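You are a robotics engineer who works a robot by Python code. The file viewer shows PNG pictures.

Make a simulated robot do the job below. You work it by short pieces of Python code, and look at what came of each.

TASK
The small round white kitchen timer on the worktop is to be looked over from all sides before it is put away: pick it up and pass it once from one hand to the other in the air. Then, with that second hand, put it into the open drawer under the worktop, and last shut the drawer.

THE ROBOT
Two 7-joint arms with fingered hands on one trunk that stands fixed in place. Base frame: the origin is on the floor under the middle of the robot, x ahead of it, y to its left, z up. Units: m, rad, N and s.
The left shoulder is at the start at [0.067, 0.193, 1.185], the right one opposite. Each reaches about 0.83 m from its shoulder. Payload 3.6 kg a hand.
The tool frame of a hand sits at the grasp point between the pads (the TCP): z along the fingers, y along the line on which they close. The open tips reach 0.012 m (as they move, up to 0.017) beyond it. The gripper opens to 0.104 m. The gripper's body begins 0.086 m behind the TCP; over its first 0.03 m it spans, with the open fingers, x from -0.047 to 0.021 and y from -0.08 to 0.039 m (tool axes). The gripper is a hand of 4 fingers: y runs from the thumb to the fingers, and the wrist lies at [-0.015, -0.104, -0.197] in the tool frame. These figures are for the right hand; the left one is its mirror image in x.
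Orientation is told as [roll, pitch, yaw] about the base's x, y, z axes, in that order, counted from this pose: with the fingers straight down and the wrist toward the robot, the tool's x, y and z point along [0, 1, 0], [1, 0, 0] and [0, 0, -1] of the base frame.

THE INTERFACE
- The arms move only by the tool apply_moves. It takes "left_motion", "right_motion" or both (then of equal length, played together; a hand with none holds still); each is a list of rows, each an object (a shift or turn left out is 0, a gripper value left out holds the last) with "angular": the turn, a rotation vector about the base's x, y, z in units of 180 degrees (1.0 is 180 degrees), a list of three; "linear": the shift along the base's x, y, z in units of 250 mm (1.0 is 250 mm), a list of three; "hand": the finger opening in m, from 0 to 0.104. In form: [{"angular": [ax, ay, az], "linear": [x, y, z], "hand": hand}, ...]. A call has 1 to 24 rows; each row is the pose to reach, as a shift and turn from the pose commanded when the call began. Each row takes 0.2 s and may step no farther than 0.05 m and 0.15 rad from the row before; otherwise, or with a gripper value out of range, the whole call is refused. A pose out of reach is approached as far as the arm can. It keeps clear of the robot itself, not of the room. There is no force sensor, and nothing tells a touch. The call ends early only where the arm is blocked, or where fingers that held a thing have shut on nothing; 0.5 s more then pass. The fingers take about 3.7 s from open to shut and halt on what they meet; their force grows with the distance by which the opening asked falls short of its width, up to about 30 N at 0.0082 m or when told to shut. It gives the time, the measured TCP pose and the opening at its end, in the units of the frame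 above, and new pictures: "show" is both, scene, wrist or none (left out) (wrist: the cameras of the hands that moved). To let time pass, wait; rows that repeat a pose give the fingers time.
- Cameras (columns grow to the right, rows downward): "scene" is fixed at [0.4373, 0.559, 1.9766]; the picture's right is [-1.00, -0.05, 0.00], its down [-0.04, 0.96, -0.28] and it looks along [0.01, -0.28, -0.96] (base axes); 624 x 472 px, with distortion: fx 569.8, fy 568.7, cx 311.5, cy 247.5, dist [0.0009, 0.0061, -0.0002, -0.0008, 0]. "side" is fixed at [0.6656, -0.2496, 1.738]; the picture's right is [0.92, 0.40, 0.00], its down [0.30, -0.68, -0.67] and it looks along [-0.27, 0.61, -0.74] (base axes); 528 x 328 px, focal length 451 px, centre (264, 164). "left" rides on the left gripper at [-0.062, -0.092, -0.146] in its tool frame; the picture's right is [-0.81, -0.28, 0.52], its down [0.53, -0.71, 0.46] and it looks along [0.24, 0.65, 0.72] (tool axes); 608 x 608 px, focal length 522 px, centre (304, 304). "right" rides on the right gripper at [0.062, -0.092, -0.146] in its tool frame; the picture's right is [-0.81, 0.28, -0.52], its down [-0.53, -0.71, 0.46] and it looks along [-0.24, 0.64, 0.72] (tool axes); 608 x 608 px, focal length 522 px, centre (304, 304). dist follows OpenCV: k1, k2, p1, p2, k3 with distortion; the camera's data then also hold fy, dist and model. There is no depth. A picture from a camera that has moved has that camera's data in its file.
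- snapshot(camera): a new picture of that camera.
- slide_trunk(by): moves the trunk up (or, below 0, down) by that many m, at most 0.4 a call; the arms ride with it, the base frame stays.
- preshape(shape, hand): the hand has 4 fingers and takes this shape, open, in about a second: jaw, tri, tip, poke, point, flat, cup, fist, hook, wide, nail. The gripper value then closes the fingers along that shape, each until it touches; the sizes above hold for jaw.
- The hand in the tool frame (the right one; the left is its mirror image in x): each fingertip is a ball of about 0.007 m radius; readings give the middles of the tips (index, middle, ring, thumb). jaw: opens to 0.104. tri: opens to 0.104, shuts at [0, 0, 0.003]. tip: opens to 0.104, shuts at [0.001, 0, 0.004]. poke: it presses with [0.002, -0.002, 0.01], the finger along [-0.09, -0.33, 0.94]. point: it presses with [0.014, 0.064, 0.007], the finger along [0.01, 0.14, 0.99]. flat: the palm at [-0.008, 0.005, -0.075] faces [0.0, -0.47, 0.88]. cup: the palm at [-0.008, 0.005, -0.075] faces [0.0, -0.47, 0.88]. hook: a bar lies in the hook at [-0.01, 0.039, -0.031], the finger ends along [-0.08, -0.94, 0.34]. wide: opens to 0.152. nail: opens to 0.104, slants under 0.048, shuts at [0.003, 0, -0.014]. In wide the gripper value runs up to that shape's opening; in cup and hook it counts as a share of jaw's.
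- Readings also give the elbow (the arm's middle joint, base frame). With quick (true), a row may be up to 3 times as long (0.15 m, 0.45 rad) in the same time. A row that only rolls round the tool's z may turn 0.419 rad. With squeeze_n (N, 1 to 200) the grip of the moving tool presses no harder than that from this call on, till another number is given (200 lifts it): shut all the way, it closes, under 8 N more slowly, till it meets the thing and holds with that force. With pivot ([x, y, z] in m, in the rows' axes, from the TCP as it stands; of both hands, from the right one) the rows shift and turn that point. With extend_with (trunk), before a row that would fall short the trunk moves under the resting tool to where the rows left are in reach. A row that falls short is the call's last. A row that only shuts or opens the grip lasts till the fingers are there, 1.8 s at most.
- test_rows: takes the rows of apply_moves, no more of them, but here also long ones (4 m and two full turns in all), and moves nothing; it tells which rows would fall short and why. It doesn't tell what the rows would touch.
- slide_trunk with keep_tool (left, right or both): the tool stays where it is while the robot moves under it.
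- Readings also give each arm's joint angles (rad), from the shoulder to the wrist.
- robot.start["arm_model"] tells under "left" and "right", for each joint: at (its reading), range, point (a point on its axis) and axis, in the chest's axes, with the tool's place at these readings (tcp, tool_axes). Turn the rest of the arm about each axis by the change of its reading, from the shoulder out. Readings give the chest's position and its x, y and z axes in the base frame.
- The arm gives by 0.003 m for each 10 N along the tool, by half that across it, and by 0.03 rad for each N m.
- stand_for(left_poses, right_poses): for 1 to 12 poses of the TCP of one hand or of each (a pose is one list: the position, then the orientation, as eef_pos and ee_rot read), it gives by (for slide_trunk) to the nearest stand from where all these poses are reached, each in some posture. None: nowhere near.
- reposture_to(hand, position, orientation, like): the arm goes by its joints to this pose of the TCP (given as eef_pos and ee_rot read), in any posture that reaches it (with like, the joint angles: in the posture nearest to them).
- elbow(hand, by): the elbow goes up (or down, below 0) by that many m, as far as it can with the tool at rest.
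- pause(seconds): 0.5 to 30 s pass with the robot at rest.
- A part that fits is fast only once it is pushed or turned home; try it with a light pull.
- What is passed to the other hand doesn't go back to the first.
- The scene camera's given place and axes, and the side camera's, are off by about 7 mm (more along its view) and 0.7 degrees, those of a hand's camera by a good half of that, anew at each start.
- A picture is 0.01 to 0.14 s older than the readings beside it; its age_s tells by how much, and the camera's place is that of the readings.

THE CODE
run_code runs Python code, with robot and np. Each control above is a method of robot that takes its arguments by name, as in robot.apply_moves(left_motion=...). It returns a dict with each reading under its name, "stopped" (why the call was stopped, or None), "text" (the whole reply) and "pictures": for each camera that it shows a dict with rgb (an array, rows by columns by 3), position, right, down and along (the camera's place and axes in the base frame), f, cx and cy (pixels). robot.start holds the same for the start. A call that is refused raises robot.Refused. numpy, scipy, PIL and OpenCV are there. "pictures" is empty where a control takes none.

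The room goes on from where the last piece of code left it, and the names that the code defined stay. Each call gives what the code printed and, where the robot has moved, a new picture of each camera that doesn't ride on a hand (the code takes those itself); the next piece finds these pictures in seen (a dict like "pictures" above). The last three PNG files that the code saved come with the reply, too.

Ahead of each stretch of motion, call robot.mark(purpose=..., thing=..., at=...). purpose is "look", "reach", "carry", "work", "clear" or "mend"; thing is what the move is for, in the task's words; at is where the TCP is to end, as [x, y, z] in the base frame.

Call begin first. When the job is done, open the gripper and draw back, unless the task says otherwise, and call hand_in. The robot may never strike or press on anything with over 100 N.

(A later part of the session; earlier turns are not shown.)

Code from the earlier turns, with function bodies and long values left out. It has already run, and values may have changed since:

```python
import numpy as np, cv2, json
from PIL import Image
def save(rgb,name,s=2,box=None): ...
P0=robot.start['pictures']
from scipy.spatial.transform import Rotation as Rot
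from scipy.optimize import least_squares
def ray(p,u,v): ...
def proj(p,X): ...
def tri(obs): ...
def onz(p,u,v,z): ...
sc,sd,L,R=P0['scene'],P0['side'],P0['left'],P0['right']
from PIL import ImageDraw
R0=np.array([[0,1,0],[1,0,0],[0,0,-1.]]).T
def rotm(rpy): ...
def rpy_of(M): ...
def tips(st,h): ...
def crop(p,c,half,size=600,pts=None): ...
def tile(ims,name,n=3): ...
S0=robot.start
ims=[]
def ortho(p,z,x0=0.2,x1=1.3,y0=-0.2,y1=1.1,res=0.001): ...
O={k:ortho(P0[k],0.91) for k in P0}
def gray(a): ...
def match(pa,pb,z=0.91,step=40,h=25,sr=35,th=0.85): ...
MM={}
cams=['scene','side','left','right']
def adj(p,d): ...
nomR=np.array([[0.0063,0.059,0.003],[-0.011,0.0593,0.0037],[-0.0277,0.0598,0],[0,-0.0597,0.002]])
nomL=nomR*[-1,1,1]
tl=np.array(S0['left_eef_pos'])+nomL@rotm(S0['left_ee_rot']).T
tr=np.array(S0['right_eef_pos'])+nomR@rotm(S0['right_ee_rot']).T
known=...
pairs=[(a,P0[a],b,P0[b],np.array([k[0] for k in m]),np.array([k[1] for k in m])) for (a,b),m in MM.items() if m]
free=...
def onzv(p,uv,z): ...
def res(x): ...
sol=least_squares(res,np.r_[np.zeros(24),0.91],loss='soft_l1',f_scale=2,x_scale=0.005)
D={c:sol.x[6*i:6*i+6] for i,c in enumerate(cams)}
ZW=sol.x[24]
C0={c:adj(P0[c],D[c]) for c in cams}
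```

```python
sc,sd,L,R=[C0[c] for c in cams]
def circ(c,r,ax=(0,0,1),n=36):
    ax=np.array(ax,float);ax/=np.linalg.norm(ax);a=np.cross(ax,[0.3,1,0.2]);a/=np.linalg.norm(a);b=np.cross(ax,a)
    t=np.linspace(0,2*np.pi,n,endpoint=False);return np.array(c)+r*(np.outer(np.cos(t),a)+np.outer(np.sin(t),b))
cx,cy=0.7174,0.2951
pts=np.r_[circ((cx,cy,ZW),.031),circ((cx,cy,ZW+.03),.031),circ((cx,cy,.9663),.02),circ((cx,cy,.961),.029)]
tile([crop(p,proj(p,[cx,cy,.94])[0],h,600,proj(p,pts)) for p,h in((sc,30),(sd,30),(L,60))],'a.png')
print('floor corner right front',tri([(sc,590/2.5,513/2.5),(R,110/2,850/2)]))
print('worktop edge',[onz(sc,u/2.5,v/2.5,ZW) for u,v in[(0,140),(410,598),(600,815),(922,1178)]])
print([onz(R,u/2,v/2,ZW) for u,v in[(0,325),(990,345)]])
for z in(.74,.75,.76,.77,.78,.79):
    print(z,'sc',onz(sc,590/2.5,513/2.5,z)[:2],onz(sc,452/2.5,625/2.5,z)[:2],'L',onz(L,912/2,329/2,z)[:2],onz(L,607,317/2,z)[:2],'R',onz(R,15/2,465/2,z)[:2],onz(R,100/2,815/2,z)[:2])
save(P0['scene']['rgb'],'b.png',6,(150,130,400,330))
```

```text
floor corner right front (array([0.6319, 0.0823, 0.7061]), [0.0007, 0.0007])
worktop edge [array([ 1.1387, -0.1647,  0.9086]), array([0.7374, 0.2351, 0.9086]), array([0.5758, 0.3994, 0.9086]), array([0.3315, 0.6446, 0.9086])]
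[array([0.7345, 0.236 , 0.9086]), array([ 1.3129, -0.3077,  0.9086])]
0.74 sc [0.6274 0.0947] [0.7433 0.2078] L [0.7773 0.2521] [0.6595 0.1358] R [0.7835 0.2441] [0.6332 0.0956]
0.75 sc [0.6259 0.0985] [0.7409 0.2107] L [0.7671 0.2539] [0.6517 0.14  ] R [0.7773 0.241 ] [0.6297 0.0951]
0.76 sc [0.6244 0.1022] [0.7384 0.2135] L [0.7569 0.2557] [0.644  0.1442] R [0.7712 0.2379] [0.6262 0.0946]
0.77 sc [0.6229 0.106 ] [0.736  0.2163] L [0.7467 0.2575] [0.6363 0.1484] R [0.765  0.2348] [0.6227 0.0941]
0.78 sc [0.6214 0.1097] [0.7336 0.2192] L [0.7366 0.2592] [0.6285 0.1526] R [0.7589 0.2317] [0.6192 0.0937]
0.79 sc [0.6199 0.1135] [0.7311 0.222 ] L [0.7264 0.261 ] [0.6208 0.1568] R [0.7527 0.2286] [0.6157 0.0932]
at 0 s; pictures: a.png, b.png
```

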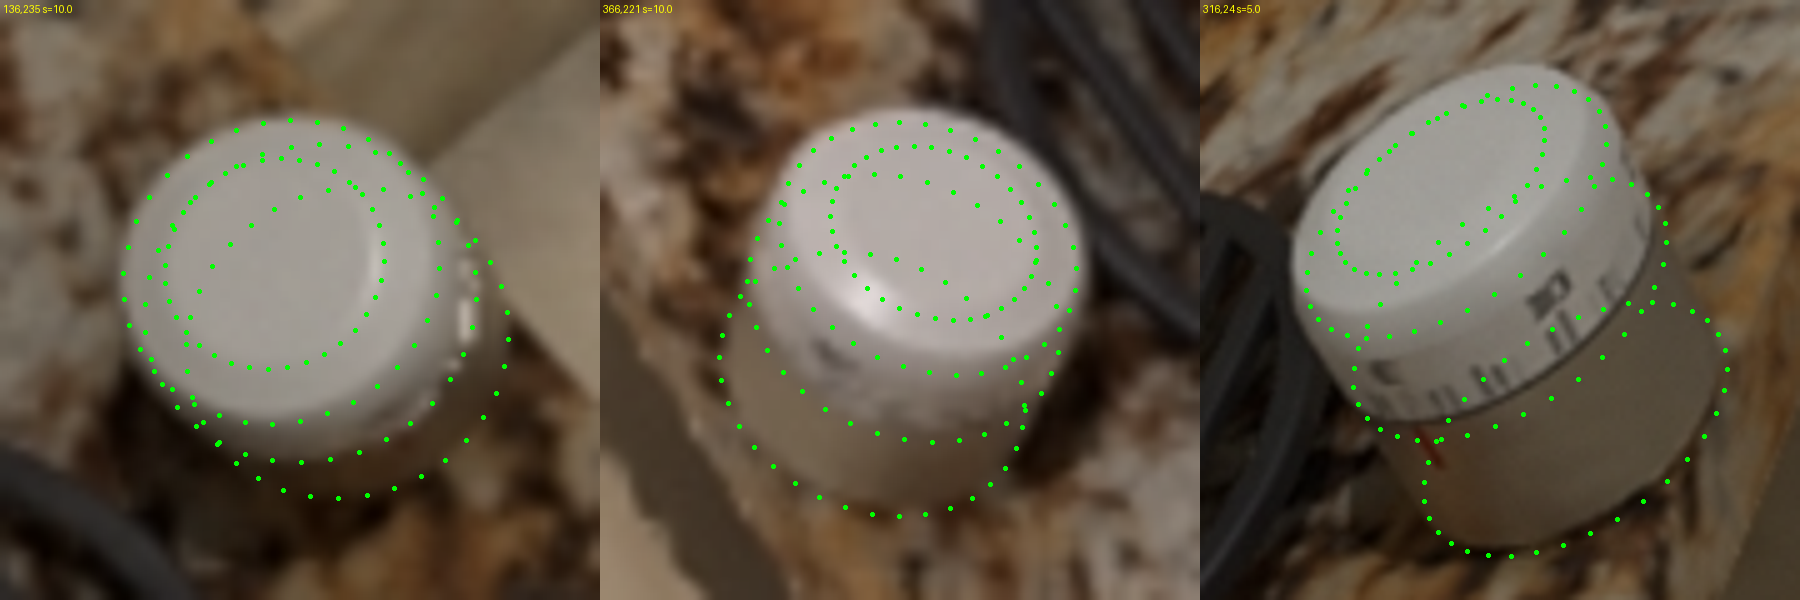

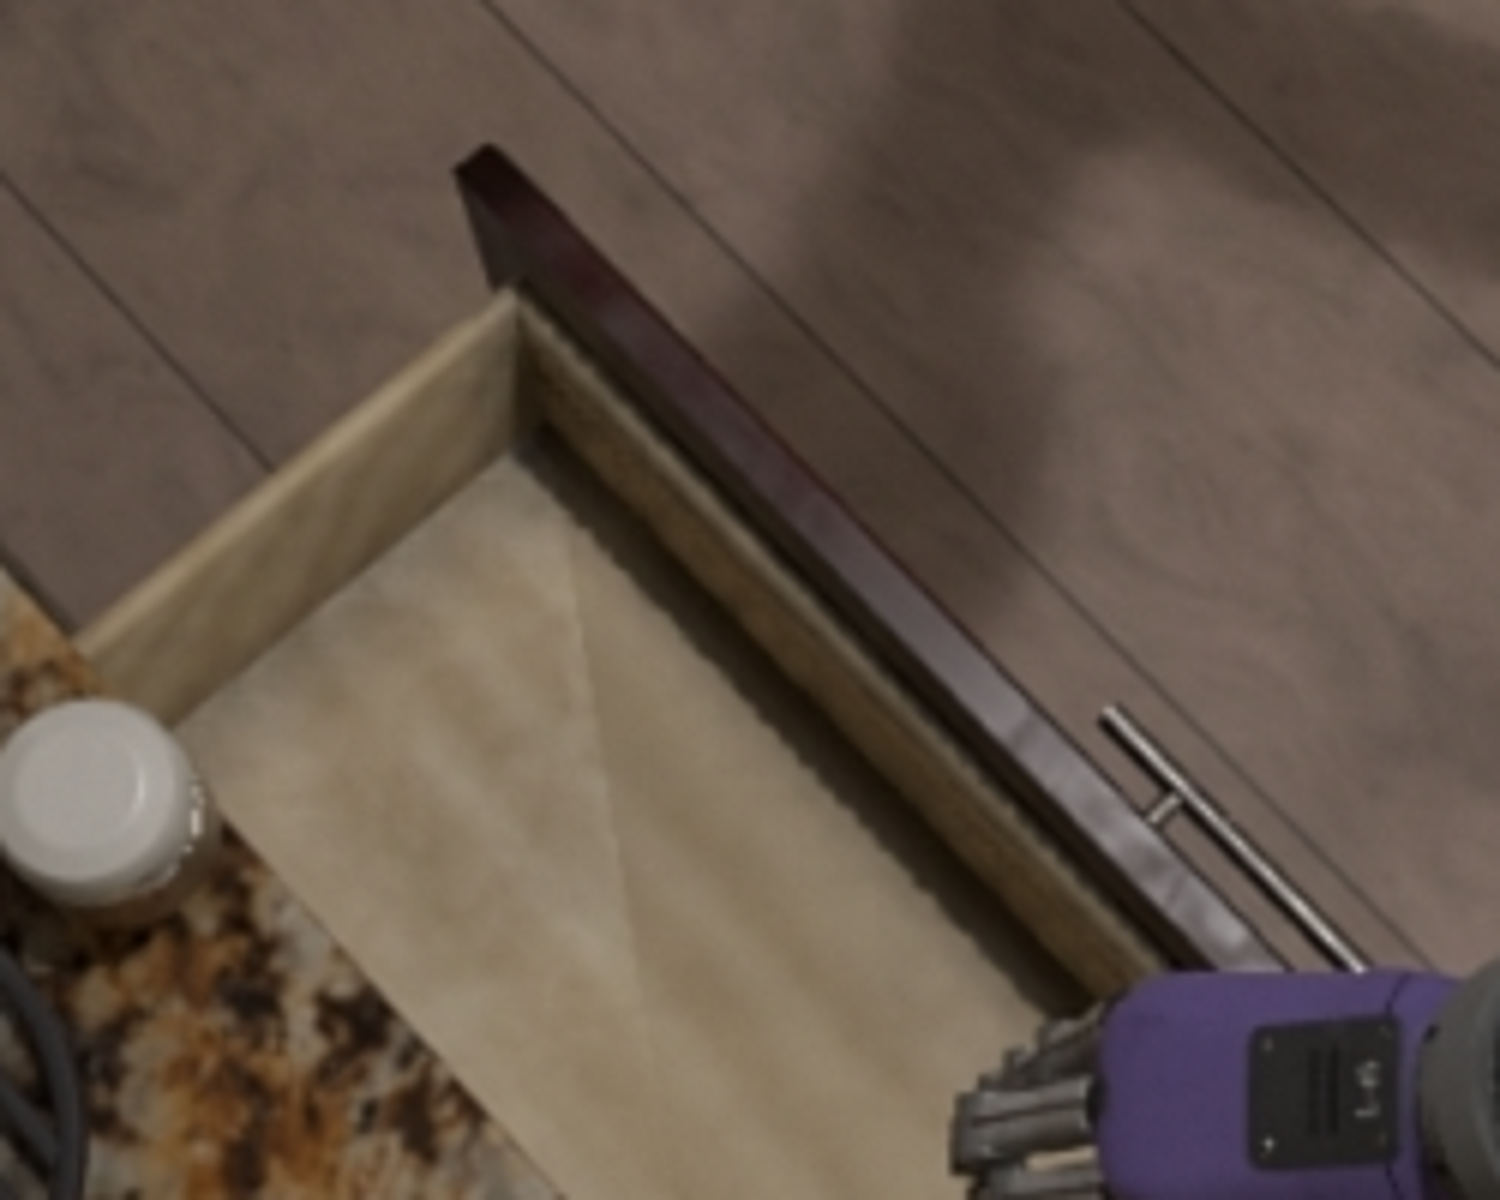

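```python
def pose(st,h): return np.array(st[h+'_eef_pos']),rotm(st[h+'_ee_rot'])
def toolview(p,st,h,x):
    T,M=pose(st,h);ys=np.arange(-.18,.12,.0005);zs=np.arange(-.27,.03,.0005)
    Y,Z=np.meshgrid(ys,zs);X=np.c_[np.full(Y.size,x),Y.ravel(),Z.ravel()]@M.T+T
    m=(proj(p,X)-.5).reshape(len(zs),len(ys),2).astype(np.float32)
    im=Image.fromarray(np.clip(cv2.remap(p['rgb'],m[...,0],m[...,1],cv2.INTER_CUBIC)*1.5,0,255).astype(np.uint8));d=ImageDraw.Draw(im)
    for y in np.arange(-.16,.11,.02):
        for z in np.arange(-.26,.03,.02):
            a,b=(y+.18)/.0005,(z+.27)/.0005;d.ellipse((a-1,b-1,a+1,b+1),fill=(255,0,0) if abs(y)<1e-6 or abs(z)<1e-6 else (0,255,0))
    return im
tile([toolview(sd,S0,'left',-.005),toolview(sc,S0,'right',.005),toolview(R,S0,'right',.005)],'a.png')
def intool(st,h,X): T,M=pose(st,h);return (X-T)@M
for n,a,b in[('thumbIP',(203+210/6,61+285/6),(689/2,1115/2)),('iPIP',(203+452/6,61+338/6),(178+330/5,236+48/5)),('iDIP',(203+478/6,61+392/6),(178+476/5,236+158/5))]:
    X,e=tri([(sd,*a),(L,*b)]);print(n,intool(S0,'left',X),e)
for n,a,b in[('mPIP',(203+545/6,61+300/6),(296+95/6,257+365/6)),('mMCP',(203+470/6,61+200/6),(296+215/6,257+350/6)),('iMCP',(203+428/6,61+240/6),(296+235/6,257+270/6)),('cam',(594/3,187/3),(1097/2.5,625/2.5))]:
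    X,e=tri([(sd,*a),(sc,*b)]);print(n,intool(S0,'left',X),e)
```

```text
thumbIP [-0.0097 -0.053  -0.0208] [0.0007, 0.0007]
iPIP [-0.0168  0.0429 -0.0373] [0.0002, 0.0002]
iDIP [-0.0145  0.0522 -0.0135] [0.0001, 0.0001]
mPIP [ 0.0105  0.067  -0.0404] [0.0011, 0.0011]
mMCP [ 0.0113  0.0381 -0.0739] [0.0012, 0.0012]
iMCP [-0.0095  0.0327 -0.0706] [0.0022, 0.0022]
cam [-0.0671 -0.0989 -0.1629] [0.0006, 0.0006]
at 0 s; pictures: a.png
```

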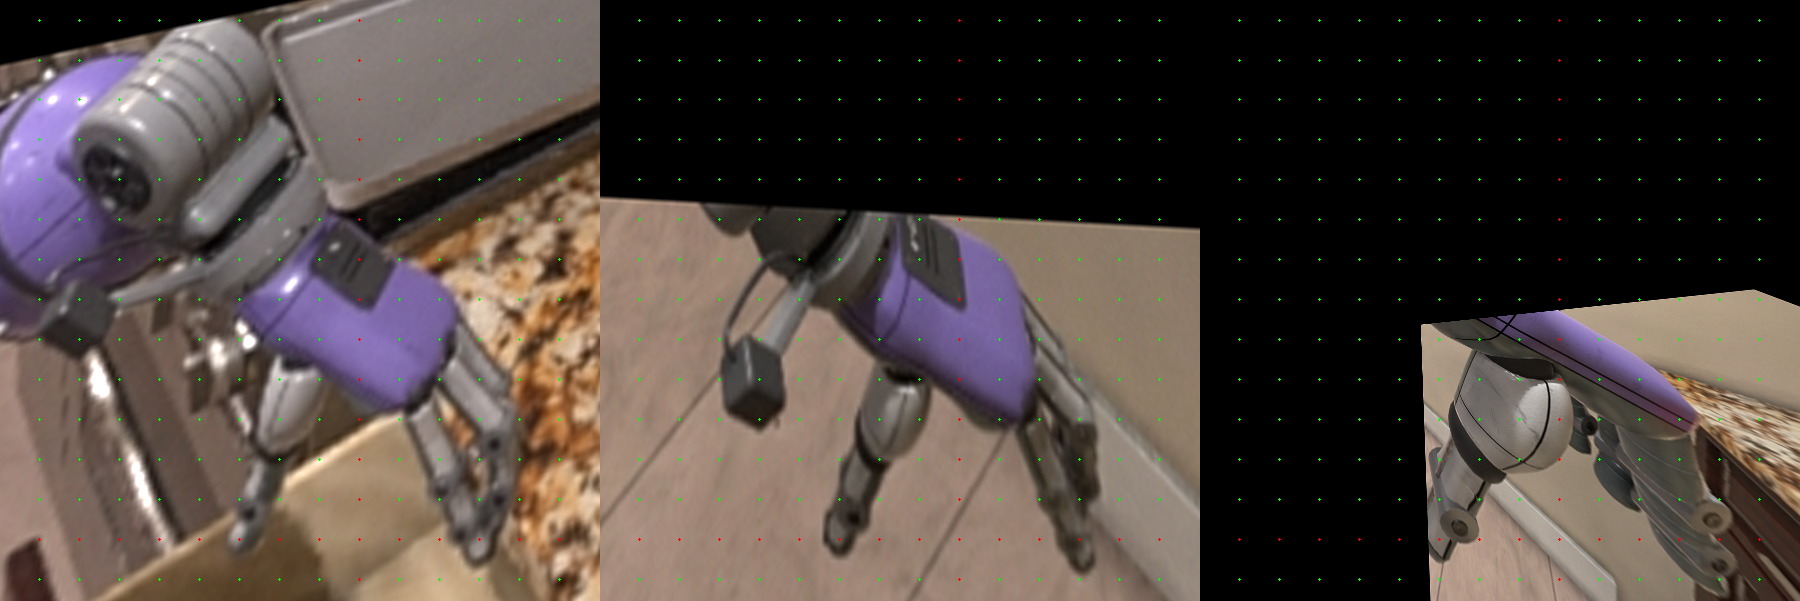

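```python
def handmodel(h,w,ring_w=None):
    d=(0.104-w)/2;dr=d if ring_w is None else (0.104-ring_w)/2
    S=[]
    def chain(pts,rs,n=4):
        for (a,b),(ra,rb) in zip(zip(pts,pts[1:]),zip(rs,rs[1:])):
            for t in np.linspace(0,1,n): S.append([*(np.array(a)*(1-t)+np.array(b)*t),ra*(1-t)+rb*t])
    chain([(.012,.028,-.075),(.009,.043-.3*d,-.037),(.007,.052-.7*d,-.0135),(.006,.059-d,.003)],[.01,.01,.009,.007])
    chain([(-.011,.033,-.077),(-.011,.064-.4*d,-.04),(-.011,.066-.75*d,-.014),(-.011,.059-d,.004)],[.01,.01,.009,.007])
    chain([(-.034,.03,-.077),(-.032,.06-.4*dr,-.042),(-.03,.063-.75*dr,-.017),(-.028,.06-dr,0)],[.01,.01,.009,.007])
    chain([(0,-.028,-.085),(0,-.034+.2*d,-.062),(0,-.043+.45*d,-.042),(0,-.053+.7*d,-.021),(0,-.06+d,.002)],[.014,.018,.012,.01,.007])
    for x in(.007,-.012,-.031): chain([(x,.022,-.082),(x,-.04,-.118)],[.016,.018],6)
    chain([(-.015,-.06,-.138),(-.015,-.104,-.197)],[.042,.06],3)
    chain([(.02,-.065,-.14),(.066,-.1,-.158)],[.012,.026],3)
    S=np.array(S)
    if h=='left': S[:,0]*=-1
    return S
def place(S,T,M): return np.c_[S[:,:3]@M.T+T,S[:,3]]
def clear(A,B,idx=False):
    d=np.linalg.norm(A[:,None,:3]-B[None,:,:3],axis=2)-A[:,None,3]-B[None,:,3]
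    return (d.min(),np.unravel_index(d.argmin(),d.shape)) if idx else d.min()
Rz=lambda a:Rot.from_euler('z',a,degrees=True).as_matrix()
Ry=lambda a:Rot.from_euler('y',a,degrees=True).as_matrix()
Rx=lambda a:Rot.from_euler('x',a,degrees=True).as_matrix()
def Mside(a,psi=0): return Rz(psi)@Ry(a)@np.array([[0,0,-1],[0,1,0],[1,0,0.]]).T
def Mtop(yaw,b=0,c=0): return Rz(yaw)@R0@Ry(b)@Rx(c)
for a in(12,18,25):
  A=place(handmodel('left',.061),np.array([0,0,.036]),Mside(a))
  print('a',a)
  for b in(-20,0,20):
    print(b,[(yaw,round(1000*clear(A,place(handmodel('right',.08),np.array([0,0,.044]),Mtop(yaw,b))))) for yaw in(-30,-20,-10,0,10,20,30,40,50,150,165,180,195,210)])
```

```text
a 12
-20 [(-30, -8), (-20, -4), (-10, 1), (0, 7), (10, 1), (20, -5), (30, -10), (40, -14), (50, -15), (150, -14), (165, -12), (180, -9), (195, -8), (210, -13)]
0 [(-30, -6), (-20, -1), (-10, 7), (0, 7), (10, 0), (20, -6), (30, -10), (40, -13), (50, -14), (150, -14), (165, -10), (180, -14), (195, -7), (210, -13)]
20 [(-30, -4), (-20, 3), (-10, 9), (0, 3), (10, -2), (20, -7), (30, -11), (40, -13), (50, -15), (150, -11), (165, -12), (180, -11), (195, -12), (210, -13)]
a 18
-20 [(-30, -9), (-20, -7), (-10, -1), (0, 5), (10, 1), (20, -5), (30, -10), (40, -15), (50, -16), (150, -17), (165, -14), (180, -10), (195, -10), (210, -16)]
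0 [(-30, -7), (-20, -1), (-10, 6), (0, 6), (10, -1), (20, -6), (30, -12), (40, -15), (50, -15), (150, -14), (165, -13), (180, -15), (195, -9), (210, -15)]
20 [(-30, -3), (-20, 4), (-10, -2), (0, -3), (10, -4), (20, -9), (30, -12), (40, -15), (50, -14), (150, -10), (165, -13), (180, -9), (195, -17), (210, -13)]
a 25
-20 [(-30, -12), (-20, -9), (-10, -3), (0, 1), (10, 2), (20, -5), (30, -10), (40, -14), (50, -18), (150, -15), (165, -14), (180, -10), (195, -12), (210, -20)]
0 [(-30, -8), (-20, -1), (-10, 5), (0, 4), (10, -3), (20, -8), (30, -13), (40, -15), (50, -17), (150, -13), (165, -13), (180, -15), (195, -14), (210, -16)]
20 [(-30, -2), (-20, -6), (-10, -17), (0, -22), (10, -19), (20, -11), (30, -14), (40, -15), (50, -15), (150, -12), (165, -14), (180, -15), (195, -16), (210, -17)]
at 0 s; pictures: none, as the robot has not moved
```

```python
out=[]
for a in(10,15,20):
  A=place(handmodel('left',.061),np.array([-.003,0,.037]),Mside(a))
  for b in(-20,-10,0,10,20):
    for c in(-10,0,10):
      for yaw in range(-40,30,5):
        cl,ix=clear(A,place(handmodel('right',.076),np.array([0,0,.046]),Mtop(yaw,b,c)),True)
        out.append((round(cl*1000,1),a,b,c,yaw,int(ix[0]),int(ix[1])))
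out.sort(reverse=True);print(out[:15]);print([o for o in out if o[2]==0 and o[3]==0][:10])
AM=S0['arm_model']
def fk(h,q,chest,full=False):
    m=AM[h];Rm=np.eye(3);t=np.zeros(3);P=[]
    for i in range(7):
        p=np.array(m['point'][i]);ax=np.array(m['axis'][i]);P.append(Rm@p+t)
        Ri=cv2.Rodrigues(ax/np.linalg.norm(ax)*(q[i]-m['at'][i]))[0]
        t=t+Rm@(p-Ri@p);Rm=Rm@Ri
    cp,CA=chest
    T=cp+CA@(Rm@np.array(m['tcp'])+t);M=CA@Rm@np.array(m['tool_axes']).T
    return (T,M,np.array(P)@CA.T+cp) if full else (T,M)
def chest_of(st): return np.array(st['chest position']),np.array(st['chest axes']).T
CH=chest_of(S0)
for h in('left','right'): print(fk(h,S0[h+'_joint angles'],CH,True))
TC=np.array([0.718,0.2965,ZW])
for psi in(-10,0,15,30):
    M=Mside(17,psi);T=TC+[0,0,.037]
    r=robot.stand_for(left_poses=[list(map(float,np.r_[T,rpy_of(M)]))]);print(psi,r['text'])
for psi in(45,60,75):
    M=Mside(17,psi)@Rz(180);T=TC+[0,0,.037]
    r=robot.stand_for(right_poses=[list(map(float,np.r_[T,rpy_of(M)]))]);print('R',psi,r['text'])
nn=np.array([1,1,0])/2**.5;tt=np.array([-1,1,0])/2**.5
def st_(s,t,z): return nn*s+tt*t+[0,0,z]
for t in(-.28,-.2,-.1):
  for yaw in (45,90,135):
    r=robot.stand_for(right_poses=[list(map(float,np.r_[st_(.6,t,.77),rpy_of(Mtop(yaw))]))]);print('place',t,yaw,r['text'])
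```

```text
[(np.float64(13.0), 10, 0, 10, -5, 2, 50), (np.float64(12.7), 10, 10, 10, -5, 39, 51), (np.float64(12.4), 15, 0, 10, -5, 2, 50), (np.float64(11.8), 20, 0, 10, -5, 2, 49), (np.float64(11.7), 10, 10, 0, -5, 39, 49), (np.float64(11.7), 10, 0, 0, -5, 2, 49), (np.float64(11.6), 15, 20, 10, -10, 39, 49), (np.float64(11.5), 10, 20, 10, -10, 2, 51), (np.float64(11.2), 15, 10, 10, -5, 39, 50), (np.float64(11.2), 15, 0, 0, -5, 2, 49), (np.float64(11.1), 10, -10, 10, 0, 39, 51), (np.float64(11.0), 10, 20, 10, -5, 39, 50), (np.float64(10.9), 20, 10, 10, -10, 2, 50), (np.float64(10.9), 15, 10, 10, -10, 2, 50), (np.float64(10.8), 10, -10, 10, -5, 2, 50)]
[(np.float64(11.7), 10, 0, 0, -5, 2, 49), (np.float64(11.2), 15, 0, 0, -5, 2, 49), (np.float64(10.3), 20, 0, 0, -5, 2, 47), (np.float64(9.5), 10, 0, 0, 0, 39, 50), (np.float64(8.7), 15, 0, 0, 0, 39, 50), (np.float64(8.2), 10, 0, 0, -10, 2, 49), (np.float64(7.5), 15, 0, 0, -10, 2, 49), (np.float64(7.3), 20, 0, 0, 0, 39, 49), (np.float64(6.7), 20, 0, 0, -10, 2, 47), (np.float64(6.2), 10, 0, 0, 5, 41, 50)]
(array([0.3743, 0.4045, 1.082 ]), array([[-0.0021,  1.    ,  0.0006],
       [ 1.    ,  0.0021, -0.0003],
       [-0.0003,  0.0006, -1.    ]]), array([[0.0667, 0.1252, 1.1855],
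       [0.0667, 0.1932, 1.1855],
       [0.0559, 0.2813, 1.1557],
       [0.0541, 0.4948, 1.1013],
       [0.131 , 0.4888, 1.1596],
       [0.2697, 0.4194, 1.2792],
       [0.3028, 0.4194, 1.2353]]))
(array([0.5295, 0.0038, 1.1562]), array([[-0.0007,  1.    , -0.0001],
       [ 1.    ,  0.0007, -0.0006],
       [-0.0005, -0.0001, -1.    ]]), array([[ 0.0667, -0.124 ,  1.1855],
       [ 0.0667, -0.192 ,  1.1855],
       [ 0.1481, -0.2273,  1.2151],
       [ 0.3474, -0.2829,  1.2909],
       [ 0.3903, -0.2006,  1.3178],
       [ 0.4251, -0.0111,  1.3534],
       [ 0.4582, -0.0111,  1.3095]]))
-10 by: 0.0
0 by: -0.1
15 by: -0.1
30 by: -0.3
R 45 by: None
R 60 by: -0.3
R 75 by: -0.3
place -0.28 45 by: -0.3
place -0.28 90 by: None
place -0.28 135 by: None
place -0.2 45 by: -0.3
place -0.2 90 by: None
place -0.2 135 by: None
place -0.1 45 by: None
place -0.1 90 by: None
place -0.1 135 by: None
at 0 s; pictures: scene, side
```

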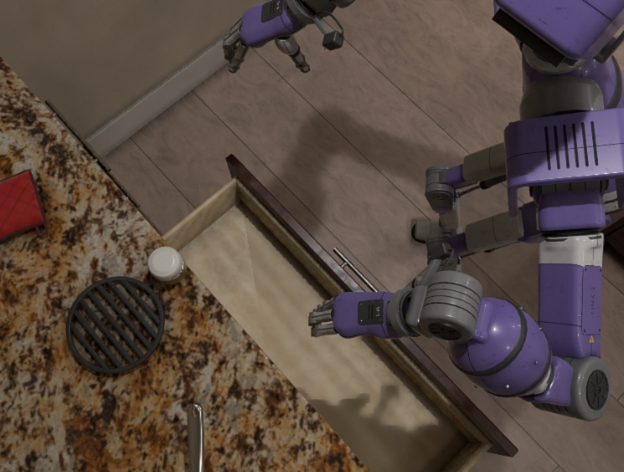

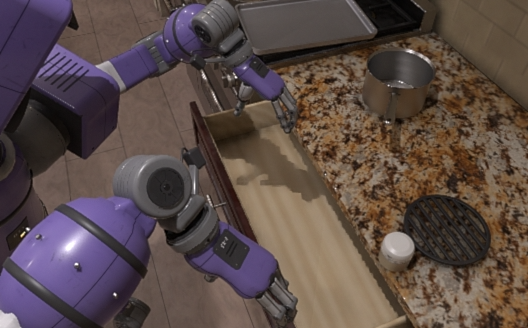

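```python
def ik(h,T,M,chest,q0,w=0.002,elbow=None):
    rg=np.array(AM[h]['range']);q0=np.array(q0,float)
    def f(q):
        t,m,P=fk(h,q,chest,True)
        r=[t-T,0.3*cv2.Rodrigues(m@M.T)[0].ravel(),w*(q-q0)]
        if elbow is not None: r.append(0.03*(P[3]-elbow))
        return np.concatenate(r)
    s=least_squares(f,np.clip(q0,rg[:,0]+1e-3,rg[:,1]-1e-3),bounds=(rg[:,0],rg[:,1]),max_nfev=60)
    q=s.x;return q,np.linalg.norm(s.fun[:6]),np.minimum(q-rg[:,0],rg[:,1]-q).min(),fk(h,q,chest,True)[2][3]
def lerp(T0,M0,T1,M1,n):
    rv=Rot.from_matrix(M1@M0.T).as_rotvec()
    return [(T0+(T1-T0)*k/n,Rot.from_rotvec(rv*k/n).as_matrix()@M0) for k in range(1,n+1)]
def track(h,path,chest,q):
    mm=9;ee=0
    for T,M in path:
        q,e,m,el=ik(h,T,M,chest,q);mm=min(mm,m);ee=max(ee,e)
    return q,round(ee,4),round(mm,2),el
def rows(T0,M0,path,hand=None):
    out=[]
    for i,(T,M) in enumerate(path):
        r={'linear':[float(v) for v in (T-T0)/.25],'angular':[float(v) for v in Rot.from_matrix(M@M0.T).as_rotvec()/np.pi]}
        if hand is not None:
            hv=hand[i] if hasattr(hand,'__len__') else hand
            if hv is not None: r['hand']=float(hv)
        out.append(r)
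    return out
TL0,ML0=pose(S0,'left');TR0,MR0=pose(S0,'right')
for psi in(-25,-15,-5,5,15):
    path=lerp(TL0,ML0,TC+[0,0,.037],Mside(17,psi),12)
    print(psi,track('left',path,CH,S0['left_joint angles']))
    print(robot.test_rows(left_motion=rows(TL0,ML0,path))['text'])
```

```text
-25 (array([ 0.8921,  0.1993,  0.0564,  1.4766, -0.0986, -0.5977,  1.6461]), np.float64(0.0), np.float64(0.3), array([0.2192, 0.2566, 0.9192]))
every row is in reach
left fingertips at the last pose, as now bent (base frame): [[0.747, 0.347, 0.951], [0.744, 0.35, 0.934], [0.737, 0.354, 0.919], [0.695, 0.242, 0.945]]
-15 (array([ 0.9049,  0.1115,  0.0369,  1.4796, -0.4756, -0.6832,  1.9334]), np.float64(0.0), np.float64(0.29), array([0.2245, 0.229 , 0.9171]))
every row is in reach
left fingertips at the last pose, as now bent (base frame): [[0.738, 0.351, 0.951], [0.734, 0.353, 0.934], [0.726, 0.356, 0.919], [0.705, 0.239, 0.945]]
-5 (array([ 0.9442,  0.1085, -0.0817,  1.4319, -0.7533, -0.8534,  2.2507]), np.float64(0.0), np.float64(0.28), array([0.2351, 0.2246, 0.9231]))
every row is in reach
left fingertips at the last pose, as now bent (base frame): [[0.728, 0.354, 0.951], [0.724, 0.355, 0.934], [0.716, 0.357, 0.919], [0.715, 0.237, 0.945]]
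5 (array([ 1.0201,  0.1158, -0.2176,  1.3322, -0.8984, -1.067 ,  2.4827]), np.float64(0.0), np.float64(0.25), array([0.2541, 0.223 , 0.9361]))
every row is in reach
left fingertips at the last pose, as now bent (base frame): [[0.718, 0.355, 0.951], [0.714, 0.355, 0.934], [0.705, 0.355, 0.919], [0.726, 0.238, 0.945]]
15 (array([ 1.1244,  0.0931, -0.322 ,  1.1756, -0.9739, -1.2644,  2.652 ]), np.float64(0.0), np.float64(0.21), array([0.279 , 0.2131, 0.9558]))
every row is in reach
left fingertips at the last pose, as now bent (base frame): [[0.708, 0.354, 0.951], [0.704, 0.354, 0.934], [0.695, 0.352, 0.919], [0.736, 0.24, 0.945]]
at 0 s; pictures: scene, side
```

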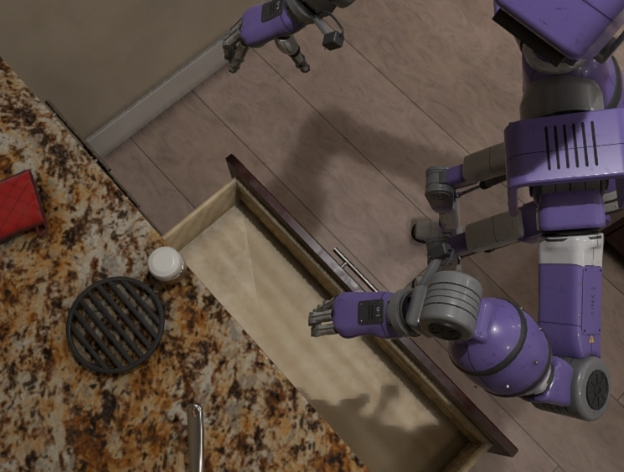

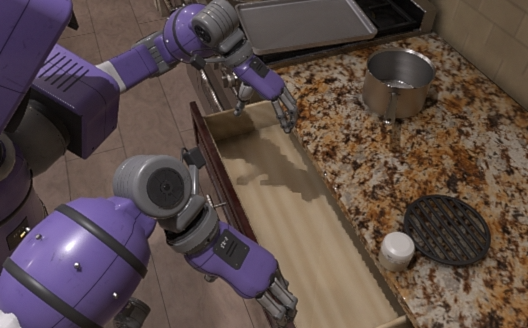

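```python
import time
t0=time.time()
def sf(h,T,M):
    r=robot.stand_for(**{h+'_poses':[list(map(float,np.r_[T,rpy_of(M)]))]});return r.get('by')
for s in(.55,.57,.59):
  for t in(-.32,-.27,-.22):
    print(s,t,[(yaw,sf('right',st_(s,t,.77),Mtop(yaw))) for yaw in(0,20,40,60)])
print(time.time()-t0)
path=lerp(TR0,MR0,st_(.58,-.28,1.0),Mtop(35),6)+lerp(st_(.58,-.28,1.0),Mtop(35),st_(.58,-.28,.77),Mtop(35),12)
print(robot.test_rows(right_motion=rows(TR0,MR0,path))['text'])
for T,M in path[6:]: print(T[2],np.linalg.norm(T+M@[-.015,-.104,-.197]-[.067,-.192,1.185]))
```

```text
0.55 -0.32 [(0, -0.3), (20, -0.3), (40, -0.3), (60, -0.3)]
0.55 -0.27 [(0, -0.3), (20, -0.3), (40, -0.3), (60, -0.3)]
0.55 -0.22 [(0, -0.3), (20, -0.3), (40, -0.3), (60, -0.3)]
0.57 -0.32 [(0, -0.3), (20, -0.3), (40, -0.3), (60, -0.3)]
0.57 -0.27 [(0, -0.3), (20, -0.3), (40, -0.3), (60, -0.3)]
0.57 -0.22 [(0, -0.3), (20, -0.3), (40, -0.3), (60, -0.3)]
0.59 -0.32 [(0, -0.3), (20, -0.3), (40, -0.3), (60, -0.3)]
0.59 -0.27 [(0, -0.3), (20, -0.3), (40, -0.3), (60, -0.3)]
0.59 -0.22 [(0, None), (20, -0.3), (40, -0.3), (60, -0.3)]
5.771589517593384
right hand would fall short: row 17, 18 (row 17: joint 2 at its end (1 is at the shoulder); short by 0.009 m and 0.0 rad; the last pose is in reach with the trunk moved by -0.15 m; with extend_with the robot looks for a place from which the rows are in reach)
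right fingertips at the last pose, as now bent (base frame): [[0.652, 0.251, 0.768], [0.663, 0.238, 0.767], [0.672, 0.224, 0.771], [0.56, 0.179, 0.768]]
0.9808333333333333 0.5711266553033333
0.9616666666666667 0.5716884988621915
0.9425 0.5728913904806577
0.9233333333333333 0.5747313051023402
0.9041666666666667 0.5772021509528868
0.885 0.5802958687487456
0.8658333333333333 0.5840025596958509
0.8466666666666667 0.5883106376719467
0.8275 0.5932070003690629
0.8083333333333333 0.5986772138623389
0.7891666666666667 0.6047057050593337
0.77 0.6112759567387396
at 0 s; pictures: scene, side
```

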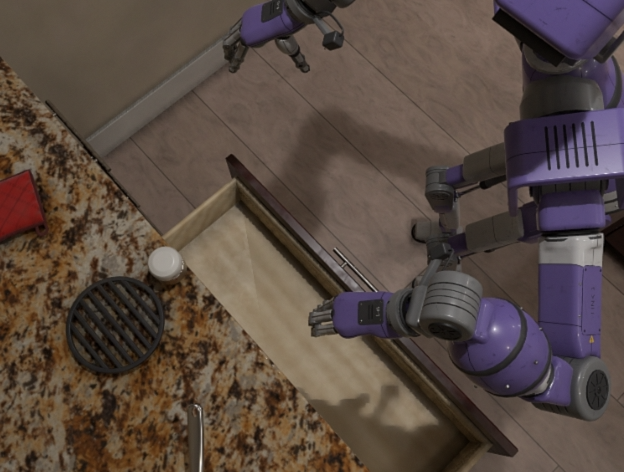

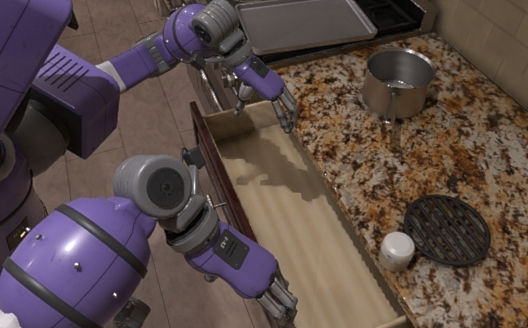

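```python
def armspheres(h,q,chest):
    T,M,P=fk(h,q,chest,True);S=[]
    for t in np.linspace(.3,1,5): S.append([*(P[1]*(1-t)+P[3]*t),.055])
    for t,r in((.2,.055),(.4,.072),(.55,.08),(.7,.07),(1,.06)): S.append([*(P[3]*(1-t)+P[5]*t),r])
    return np.array(S)
aS=15;PSI=0
qpick=track('left',lerp(TL0,ML0,TC+[0,0,.037],Mside(aS,PSI),12),CH,S0['left_joint angles'])[0]
out=[]
for P in([.56,.14,1.08],[.58,.08,1.08]):
  P=np.array(P)
  for yaw in(-45,-25,-5):
    for pitch in(-15,5):
      for roll in(0,25,50):
        G=Rz(yaw)@Ry(pitch)@Rx(roll)
        Tl,Ml=P,G@Mside(aS);Tr,Mr=P+G@[0,0,.009],G@Mtop(-5)
        ql,el,ml,ebl=track('left',lerp(TC+[0,0,.037],Mside(aS,PSI),Tl,Ml,4),CH,qpick)
        qr,er,mr,ebr=track('right',lerp(TR0,MR0,Tr,Mr,4),CH,S0['right_joint angles'])
        cl=clear(armspheres('left',ql,CH),armspheres('right',qr,CH))
        print(P,yaw,pitch,roll,'|',el,ml,er,mr,round(cl,3),ebl.round(2),ebr.round(2))
```

```text
[0.56 0.14 1.08] -45 -15 0 | 0.0 0.24 0.0159 0.0 0.073 [0.14 0.34 0.92] [ 0.34 -0.04  1.24]
[0.56 0.14 1.08] -45 -15 25 | 0.0 0.33 0.0 0.12 0.096 [0.12 0.32 0.91] [ 0.36 -0.11  1.24]
[0.56 0.14 1.08] -45 -15 50 | 0.0 0.15 0.0 0.15 0.095 [0.12 0.33 0.91] [ 0.38 -0.17  1.19]
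[0.56 0.14 1.08] -45 5 0 | 0.0 0.18 0.0021 0.0 0.055 [0.19 0.33 0.93] [ 0.33 -0.04  1.25]
[0.56 0.14 1.08] -45 5 25 | 0.0 0.2 0.0 0.27 0.096 [0.16 0.38 0.95] [ 0.37 -0.14  1.25]
[0.56 0.14 1.08] -45 5 50 | 0.0 0.3 0.0 0.32 0.096 [0.14 0.39 0.96] [ 0.38 -0.2   1.19]
[0.56 0.14 1.08] -25 -15 0 | 0.0 0.23 0.0 0.13 0.067 [0.14 0.23 0.88] [ 0.35 -0.08  1.27]
[0.56 0.14 1.08] -25 -15 25 | 0.0 0.35 0.0 0.34 0.096 [0.12 0.24 0.88] [ 0.38 -0.17  1.24]
[0.56 0.14 1.08] -25 -15 50 | 0.0 0.49 0.0 0.06 0.096 [0.13 0.28 0.89] [ 0.38 -0.24  1.16]
[0.56 0.14 1.08] -25 5 0 | 0.0 0.18 0.0 0.15 0.041 [0.2  0.22 0.9 ] [ 0.35 -0.09  1.26]
[0.56 0.14 1.08] -25 5 25 | 0.0 0.2 0.0 0.42 0.095 [0.17 0.26 0.9 ] [ 0.38 -0.19  1.24]
[0.56 0.14 1.08] -25 5 50 | 0.0 0.27 0.0 0.42 0.096 [0.15 0.31 0.9 ] [ 0.37 -0.25  1.17]
[0.56 0.14 1.08] -5 -15 0 | 0.0 0.29 0.0 0.32 0.058 [0.15 0.15 0.89] [ 0.37 -0.14  1.26]
[0.56 0.14 1.08] -5 -15 25 | 0.0 0.38 0.0 0.45 0.091 [0.14 0.17 0.88] [ 0.38 -0.23  1.21]
[0.56 0.14 1.08] -5 -15 50 | 0.0 0.46 0.0 0.16 0.096 [0.16 0.22 0.89] [ 0.36 -0.29  1.13]
[0.56 0.14 1.08] -5 5 0 | 0.0 0.24 0.0 0.28 0.023 [0.2  0.13 0.91] [ 0.36 -0.12  1.26]
[0.56 0.14 1.08] -5 5 25 | 0.0 0.34 0.0 0.46 0.073 [0.17 0.16 0.89] [ 0.38 -0.22  1.23]
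[0.56 0.14 1.08] -5 5 50 | 0.0 0.4 0.0 0.53 0.096 [0.15 0.2  0.88] [ 0.37 -0.28  1.16]
[0.58 0.08 1.08] -45 -15 0 | 0.0 0.32 0.0 0.05 0.07 [0.17 0.28 0.9 ] [ 0.35 -0.08  1.26]
[0.58 0.08 1.08] -45 -15 25 | 0.0 0.42 0.0 0.14 0.096 [0.15 0.28 0.9 ] [ 0.37 -0.17  1.24]
[0.58 0.08 1.08] -45 -15 50 | 0.0 0.28 0.0 0.11 0.095 [0.16 0.29 0.9 ] [ 0.38 -0.23  1.18]
[0.58 0.08 1.08] -45 5 0 | 0.0 0.27 0.0 0.14 0.058 [0.22 0.27 0.92] [ 0.36 -0.1   1.26]
[0.58 0.08 1.08] -45 5 25 | 0.0 0.29 0.0 0.29 0.096 [0.2  0.32 0.93] [ 0.37 -0.2   1.24]
[0.58 0.08 1.08] -45 5 50 | 0.0 0.38 0.0 0.38 0.096 [0.18 0.34 0.94] [ 0.37 -0.25  1.18]
[0.58 0.08 1.08] -25 -15 0 | 0.0 0.37 0.0 0.21 0.066 [0.16 0.18 0.89] [ 0.37 -0.14  1.27]
[0.58 0.08 1.08] -25 -15 25 | 0.0 0.45 0.0 0.38 0.096 [0.15 0.19 0.88] [ 0.37 -0.23  1.23]
[0.58 0.08 1.08] -25 -15 50 | 0.0 0.48 0.0 0.06 0.096 [0.16 0.24 0.89] [ 0.36 -0.3   1.15]
[0.58 0.08 1.08] -25 5 0 | 0.0 0.32 0.0 0.28 0.039 [0.21 0.16 0.91] [ 0.37 -0.14  1.26]
[0.58 0.08 1.08] -25 5 25 | 0.0 0.35 0.0 0.43 0.091 [0.19 0.2  0.9 ] [ 0.37 -0.24  1.23]
[0.58 0.08 1.08] -25 5 50 | 0.0 0.4 0.0 0.46 0.096 [0.18 0.25 0.9 ] [ 0.36 -0.3   1.17]
[0.58 0.08 1.08] -5 -15 0 | 0.0 0.19 0.0 0.42 0.056 [0.17 0.11 0.9 ] [ 0.37 -0.2   1.26]
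[0.58 0.08 1.08] -5 -15 25 | 0.0 0.29 0.0 0.46 0.088 [0.18 0.14 0.9 ] [ 0.37 -0.28  1.21]
[0.58 0.08 1.08] -5 -15 50 | 0.0 0.41 0.0 0.25 0.096 [0.19 0.18 0.9 ] [ 0.34 -0.34  1.13]
[0.58 0.08 1.08] -5 5 0 | 0.0 0.13 0.0 0.41 0.019 [0.21 0.1  0.92] [ 0.37 -0.18  1.26]
[0.58 0.08 1.08] -5 5 25 | 0.0 0.23 0.0 0.47 0.064 [0.19 0.12 0.91] [ 0.37 -0.27  1.22]
[0.58 0.08 1.08] -5 5 50 | 0.0 0.3 0.0 0.54 0.096 [0.17 0.14 0.89] [ 0.35 -0.33  1.16]
at 0 s; pictures: none, as the robot has not moved
```

```python
def armspheres(h,q,chest):
    T,M,P=fk(h,q,chest,True);S=[]
    for t in np.linspace(.3,1,5): S.append([*(P[1]*(1-t)+P[3]*t),.055])
    for t,r in((0,.05),(.2,.062),(.4,.064),(.6,.06),(.8,.045),(1,.058)): S.append([*(P[4]*(1-t)+P[5]*t),r])
    return np.array(S)
def boxd(S,lo,hi):
    Q=np.c_[S[:,:3]@nn,S[:,:3]@tt,S[:,2]];d=np.maximum(np.array(lo)-Q,Q-np.array(hi))
    return float((np.linalg.norm(np.maximum(d,0),axis=1)+np.minimum(d.max(1),0)-S[:,3]).min())
def cyld(S,c,r,h,G=np.eye(3)):
    Q=(S[:,:3]-c)@G;d=np.c_[np.hypot(Q[:,0],Q[:,1])-r,np.maximum(-Q[:,2],Q[:,2]-h)]
    return float((np.linalg.norm(np.maximum(d,0),axis=1)+np.minimum(d.max(1),0)-S[:,3]).min())
TRV=tri([(sc,288/2.5,812/2.5),(sd,1342/3,690/3)])[0];print(TRV)
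def env(S,ds=0):
    return dict(top=boxd(S,(.688,-2,.875),(1.4,2,ZW)),front=boxd(S,(.461+ds,-.425,.69),(.48+ds,.39,.868)),inner=boxd(S,(.478+ds,-.395,.7),(.495+ds,.36,.84)),
      handle=boxd(S,(.42+ds,-.14,.765),(.462+ds,.11,.8)),side=boxd(S,(.48+ds,-.398,.7),(1,-.383,.84)),floor=boxd(S,(.48+ds,-.39,.7),(1,.36,.725)),trivet=cyld(S,np.r_[TRV[:2],ZW],.092,.018))
def check(h,path,st,w,extra=None,chest=None,ds=0):
    q=st[h+'_joint angles'];ch=chest or chest_of(st);best={};mm=9;ee=0
    for i,(T,M) in enumerate(path):
        q,e,m,el=ik(h,T,M,ch,q);mm=min(mm,m);ee=max(ee,e)
        H=place(handmodel(h,w),T,M);A=armspheres(h,q,ch)
        d={**{'h_'+k:v for k,v in env(H,ds).items()},**{'a_'+k:v for k,v in env(A,ds).items()}}
        if extra: d.update(extra(i,H,A))
        for k,v in d.items():
            if k not in best or v<best[k][0]: best[k]=(round(float(v),3),i)
    print({k:v for k,v in best.items() if v[0]<.06},'ikerr',round(ee,4),'margin',round(mm,2),'q',q.round(2),'elbow',el.round(3));return q
def ease(n,a=0.25):
    t=(np.arange(n*20)+.5)/(n*20);v=np.minimum(1,np.minimum(t,1-t)/a);s=np.cumsum(v);return (s/s[-1])[19::20]
def bez(Ps,M0,M1,n,rot=(0,1),a=0.25):
    rv=Rot.from_matrix(M1@M0.T).as_rotvec();out=[]
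    for s in ease(n,a):
        Q=[np.array(p,float) for p in Ps]
        while len(Q)>1: Q=[u*(1-s)+v*s for u,v in zip(Q,Q[1:])]
        out.append((Q[0],Rot.from_rotvec(rv*np.clip((s-rot[0])/(rot[1]-rot[0]),0,1)).as_matrix()@M0))
    return out
aS=17;PSI=2
MS=Mside(aS,PSI);TG=TC+[-.002,0,.039]
Tpre=TG-0.07*MS[:,2]+[0,0,.012]
path=bez([TL0,[.5,.32,1.06],Tpre],ML0,MS,18)
RH=np.r_[place(handmodel('right',.104),TR0,MR0),armspheres('right',S0['right_joint angles'],CH)]
ex=lambda i,H,A:{'timer':cyld(H,TC,.0315,.06),'other':clear(np.r_[H,A],RH)}
check('left',path,S0,.088,ex)
check('left',path+lerp(Tpre,MS,TG,MS,5),S0,.088,ex)
print(robot.test_rows(left_motion=rows(TL0,ML0,path+lerp(Tpre,MS,TG,MS,5)))['text'])
```

```text
[0.8075 0.4078 0.9158]
{'h_top': (0.038, 17), 'a_front': (0.043, 17), 'timer': (0.046, 17)} ikerr 0.0 margin 0.13 q [ 0.84  0.25 -0.27  1.77 -0.72 -1.24  2.33] elbow [0.205 0.264 0.913]
{'h_top': (0.005, 22), 'h_trivet': (0.014, 22), 'a_front': (0.025, 22), 'a_inner': (0.058, 22), 'timer': (0.008, 22)} ikerr 0.0 margin 0.13 q [ 0.99  0.13 -0.2   1.38 -0.85 -1.02  2.43] elbow [0.247 0.229 0.932]
every row is in reach
left fingertips at the last pose, as now bent (base frame): [[0.719, 0.354, 0.953], [0.715, 0.355, 0.936], [0.706, 0.356, 0.921], [0.721, 0.237, 0.947]]
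at 0 s; pictures: scene, side
```

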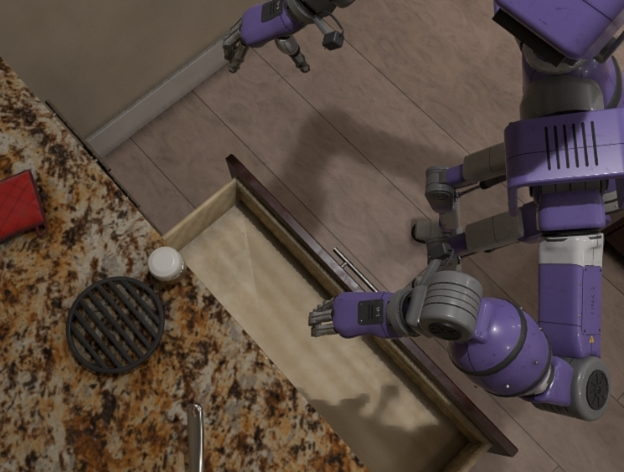

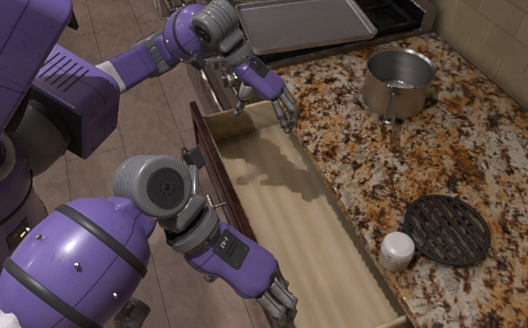

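```python
CMD={'left':(TL0,ML0),'right':(TR0,MR0)}
def move(left=None,right=None,lh=None,rh=None,**kw):
    global ST
    a={}
    if left: a['left_motion']=rows(*CMD['left'],left,lh)
    if right: a['right_motion']=rows(*CMD['right'],right,rh)
    ST=robot.apply_moves(**a,**kw)
    if left: CMD['left']=left[-1]
    if right: CMD['right']=right[-1]
    print(ST['text'])
    for h in('left','right'):
        T,M=pose(ST,h);print(h,'err',T-CMD[h][0],Rot.from_matrix(M@CMD[h][1].T).as_rotvec())
    return ST
def test(left=None,right=None):
    a={}
    if left: a['left_motion']=rows(*CMD['left'],left)
    if right: a['right_motion']=rows(*CMD['right'],right)
    print(robot.test_rows(**a)['text'])
def mark(p,t,at): robot.mark(purpose=p,thing=t,at=[float(v) for v in at])
mark('reach','kitchen timer',TG)
S1=move(left=path,lh=.09,show='both')
C1={c:adj(p,D[c]) for c,p in S1['pictures'].items()};print(list(C1))
def timerpts(c,G=np.eye(3)):
    ax=G[:,2];return np.r_[circ(c,.031,ax),circ(c+ax*.032,.0315,ax),circ(c+ax*.059,.02,ax),circ(c+ax*.055,.029,ax)]
p=C1['left'];crop(p,(304,304),304,1216,proj(p,np.r_[timerpts(TC),tips(S1,'left')])).save('a.png')
```

```text
clock: 4.1
left_eef_pos: [0.6506, 0.2938, 0.9806]
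left_ee_rot: [-1.278, 0.002, 1.606]
left_gripper_width: 0.091
left_shape: jaw
left_fingertips: [[-0.0064, 0.0519, 0.004], [0.011, 0.0522, 0.0038], [0.0261, 0.0535, 0.0001], [-0.0004, -0.0522, 0.0028]]
left_joint angles: [0.888, 0.374, -0.394, 1.77, -0.653, -1.33, 2.443]
left_elbow: [0.2096, 0.295, 0.9259]
right_eef_pos: [0.53, 0.002, 1.1549]
right_ee_rot: [0.0, 0.001, 0.0]
right_gripper_width: 0.1036
right_shape: jaw
right_fingertips: [[0.0069, 0.0581, 0.0029], [-0.011, 0.06, 0.0034], [-0.0279, 0.0587, -0.0002], [0.0002, -0.0598, 0.0017]]
right_joint angles: [2.386, 0.387, -1.459, 1.724, -1.843, 1.609, -1.826]
right_elbow: [0.3504, -0.2846, 1.2874]
left joints allow a turn about the tool's z of: [3.665, -3.84]
trunk travel left (down, up): [-0.417, 0.119]
chest position: [0.0488, 0.0006, 1.1945]
chest axes: [[0.893, 0.0, -0.4502], [0.0, 1.0, 0.0], [0.4502, 0.0, 0.893]]
left err [ 0.0015 -0.0004  0.0006] [-0.0019 -0.004   0.0003]
right err [0. 0. 0.] [0. 0. 0.]
['scene', 'left']
at 4 s; pictures: scene, side, a.png
```

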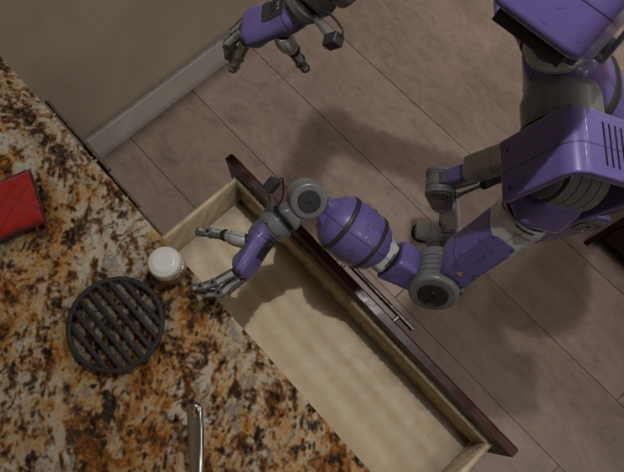

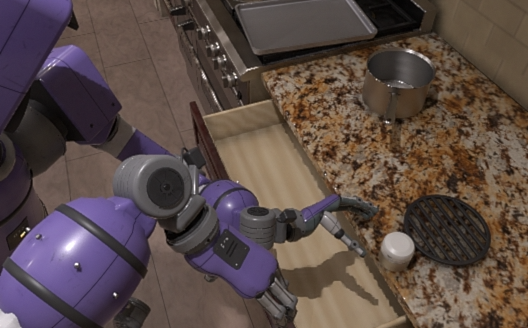

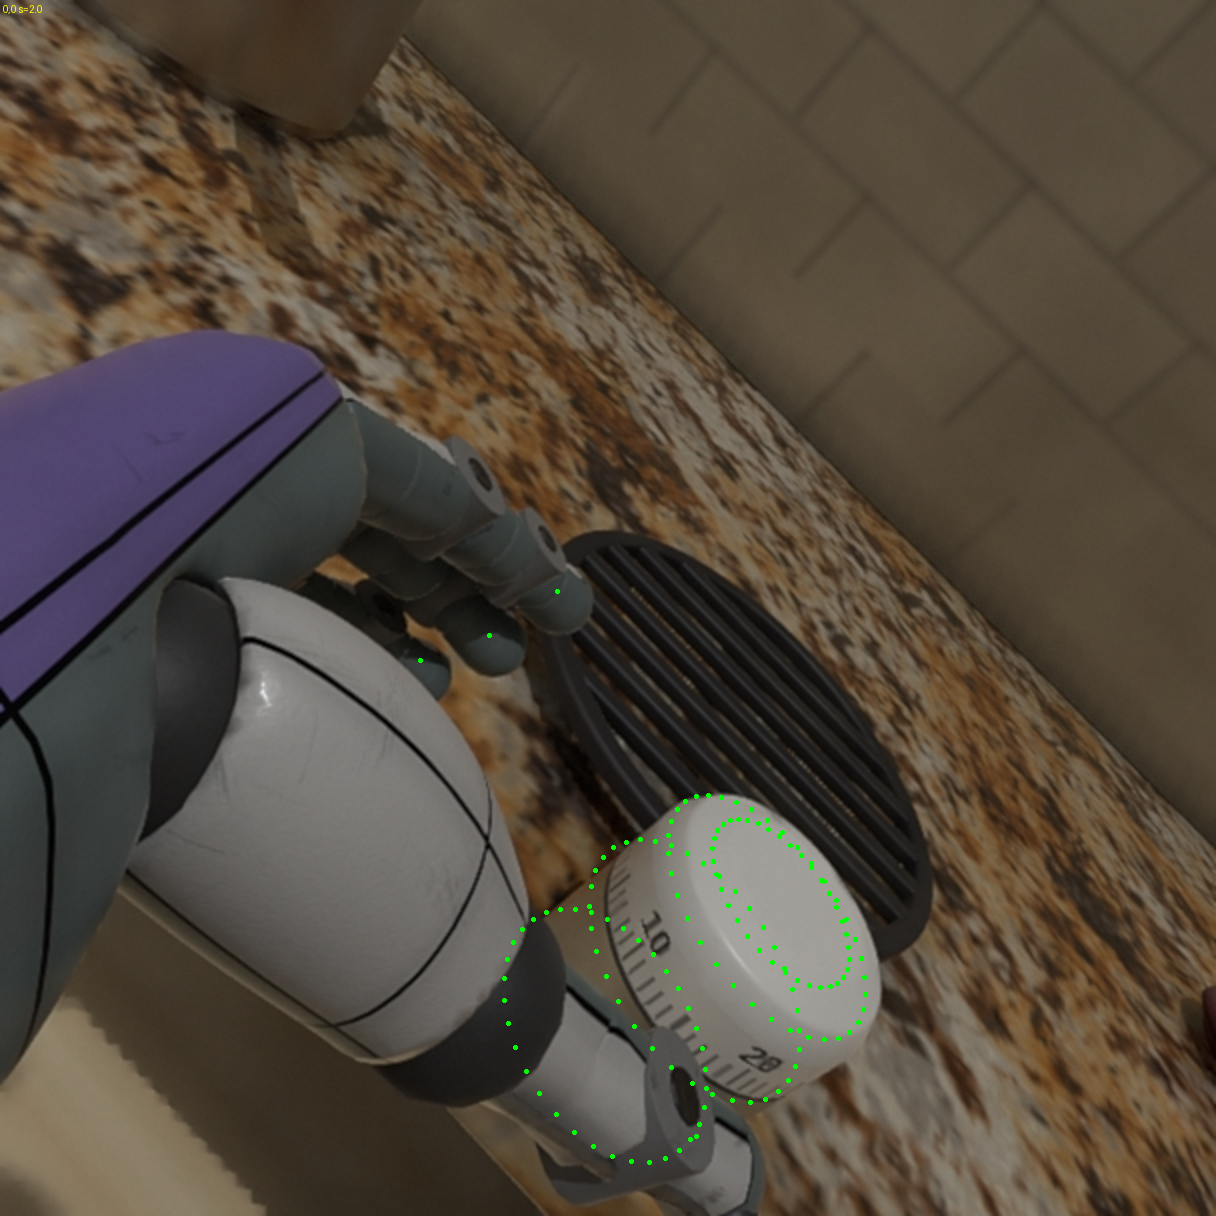

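```python
SE1=dict(seen);L1raw=S1['pictures']['left']
for a in('scene','side','left'):
    m=match(C0[a],C1['left'],z=ZW,step=30,th=.8)
    print(a,len(m),np.median([k[3] for k in m],0),np.std([k[3] for k in m],0))
    pairs.append((a,P0[a],'left',L1raw,np.array([k[0] for k in m]),np.array([k[1] for k in m])))
ims=[]
for c in('scene','side'):
    p=adj(SE1[c],D[c]);uv=proj(p,tips(S1,'left'));ims.append(crop(p,(uv[1]+uv[3])/2,45,720,uv))
tile(ims,'a.png')
sol=least_squares(res,sol.x,loss='cauchy',f_scale=2,x_scale=0.005)
D={c:sol.x[6*i:6*i+6] for i,c in enumerate(cams)};print(D,sol.x[24])
```

```text
scene 69 [0.0039 0.0013] [0.0029 0.0035]
side 164 [0.0026 0.0021] [0.0019 0.0024]
left 125 [0.0077 0.0028] [0.0027 0.0049]
{'scene': array([-0.0101,  0.0012,  0.0024,  0.0078,  0.013 ,  0.0058]), 'side': array([-0.0027,  0.0031,  0.006 , -0.0009,  0.0028,  0.0023]), 'left': array([ 0.0028, -0.0014,  0.0041,  0.0048, -0.005 , -0.0012]), 'right': array([-0.0018, -0.0012, -0.007 ,  0.0066, -0.0045, -0.0009])} 0.9109056713367478
at 4 s; pictures: a.png
```

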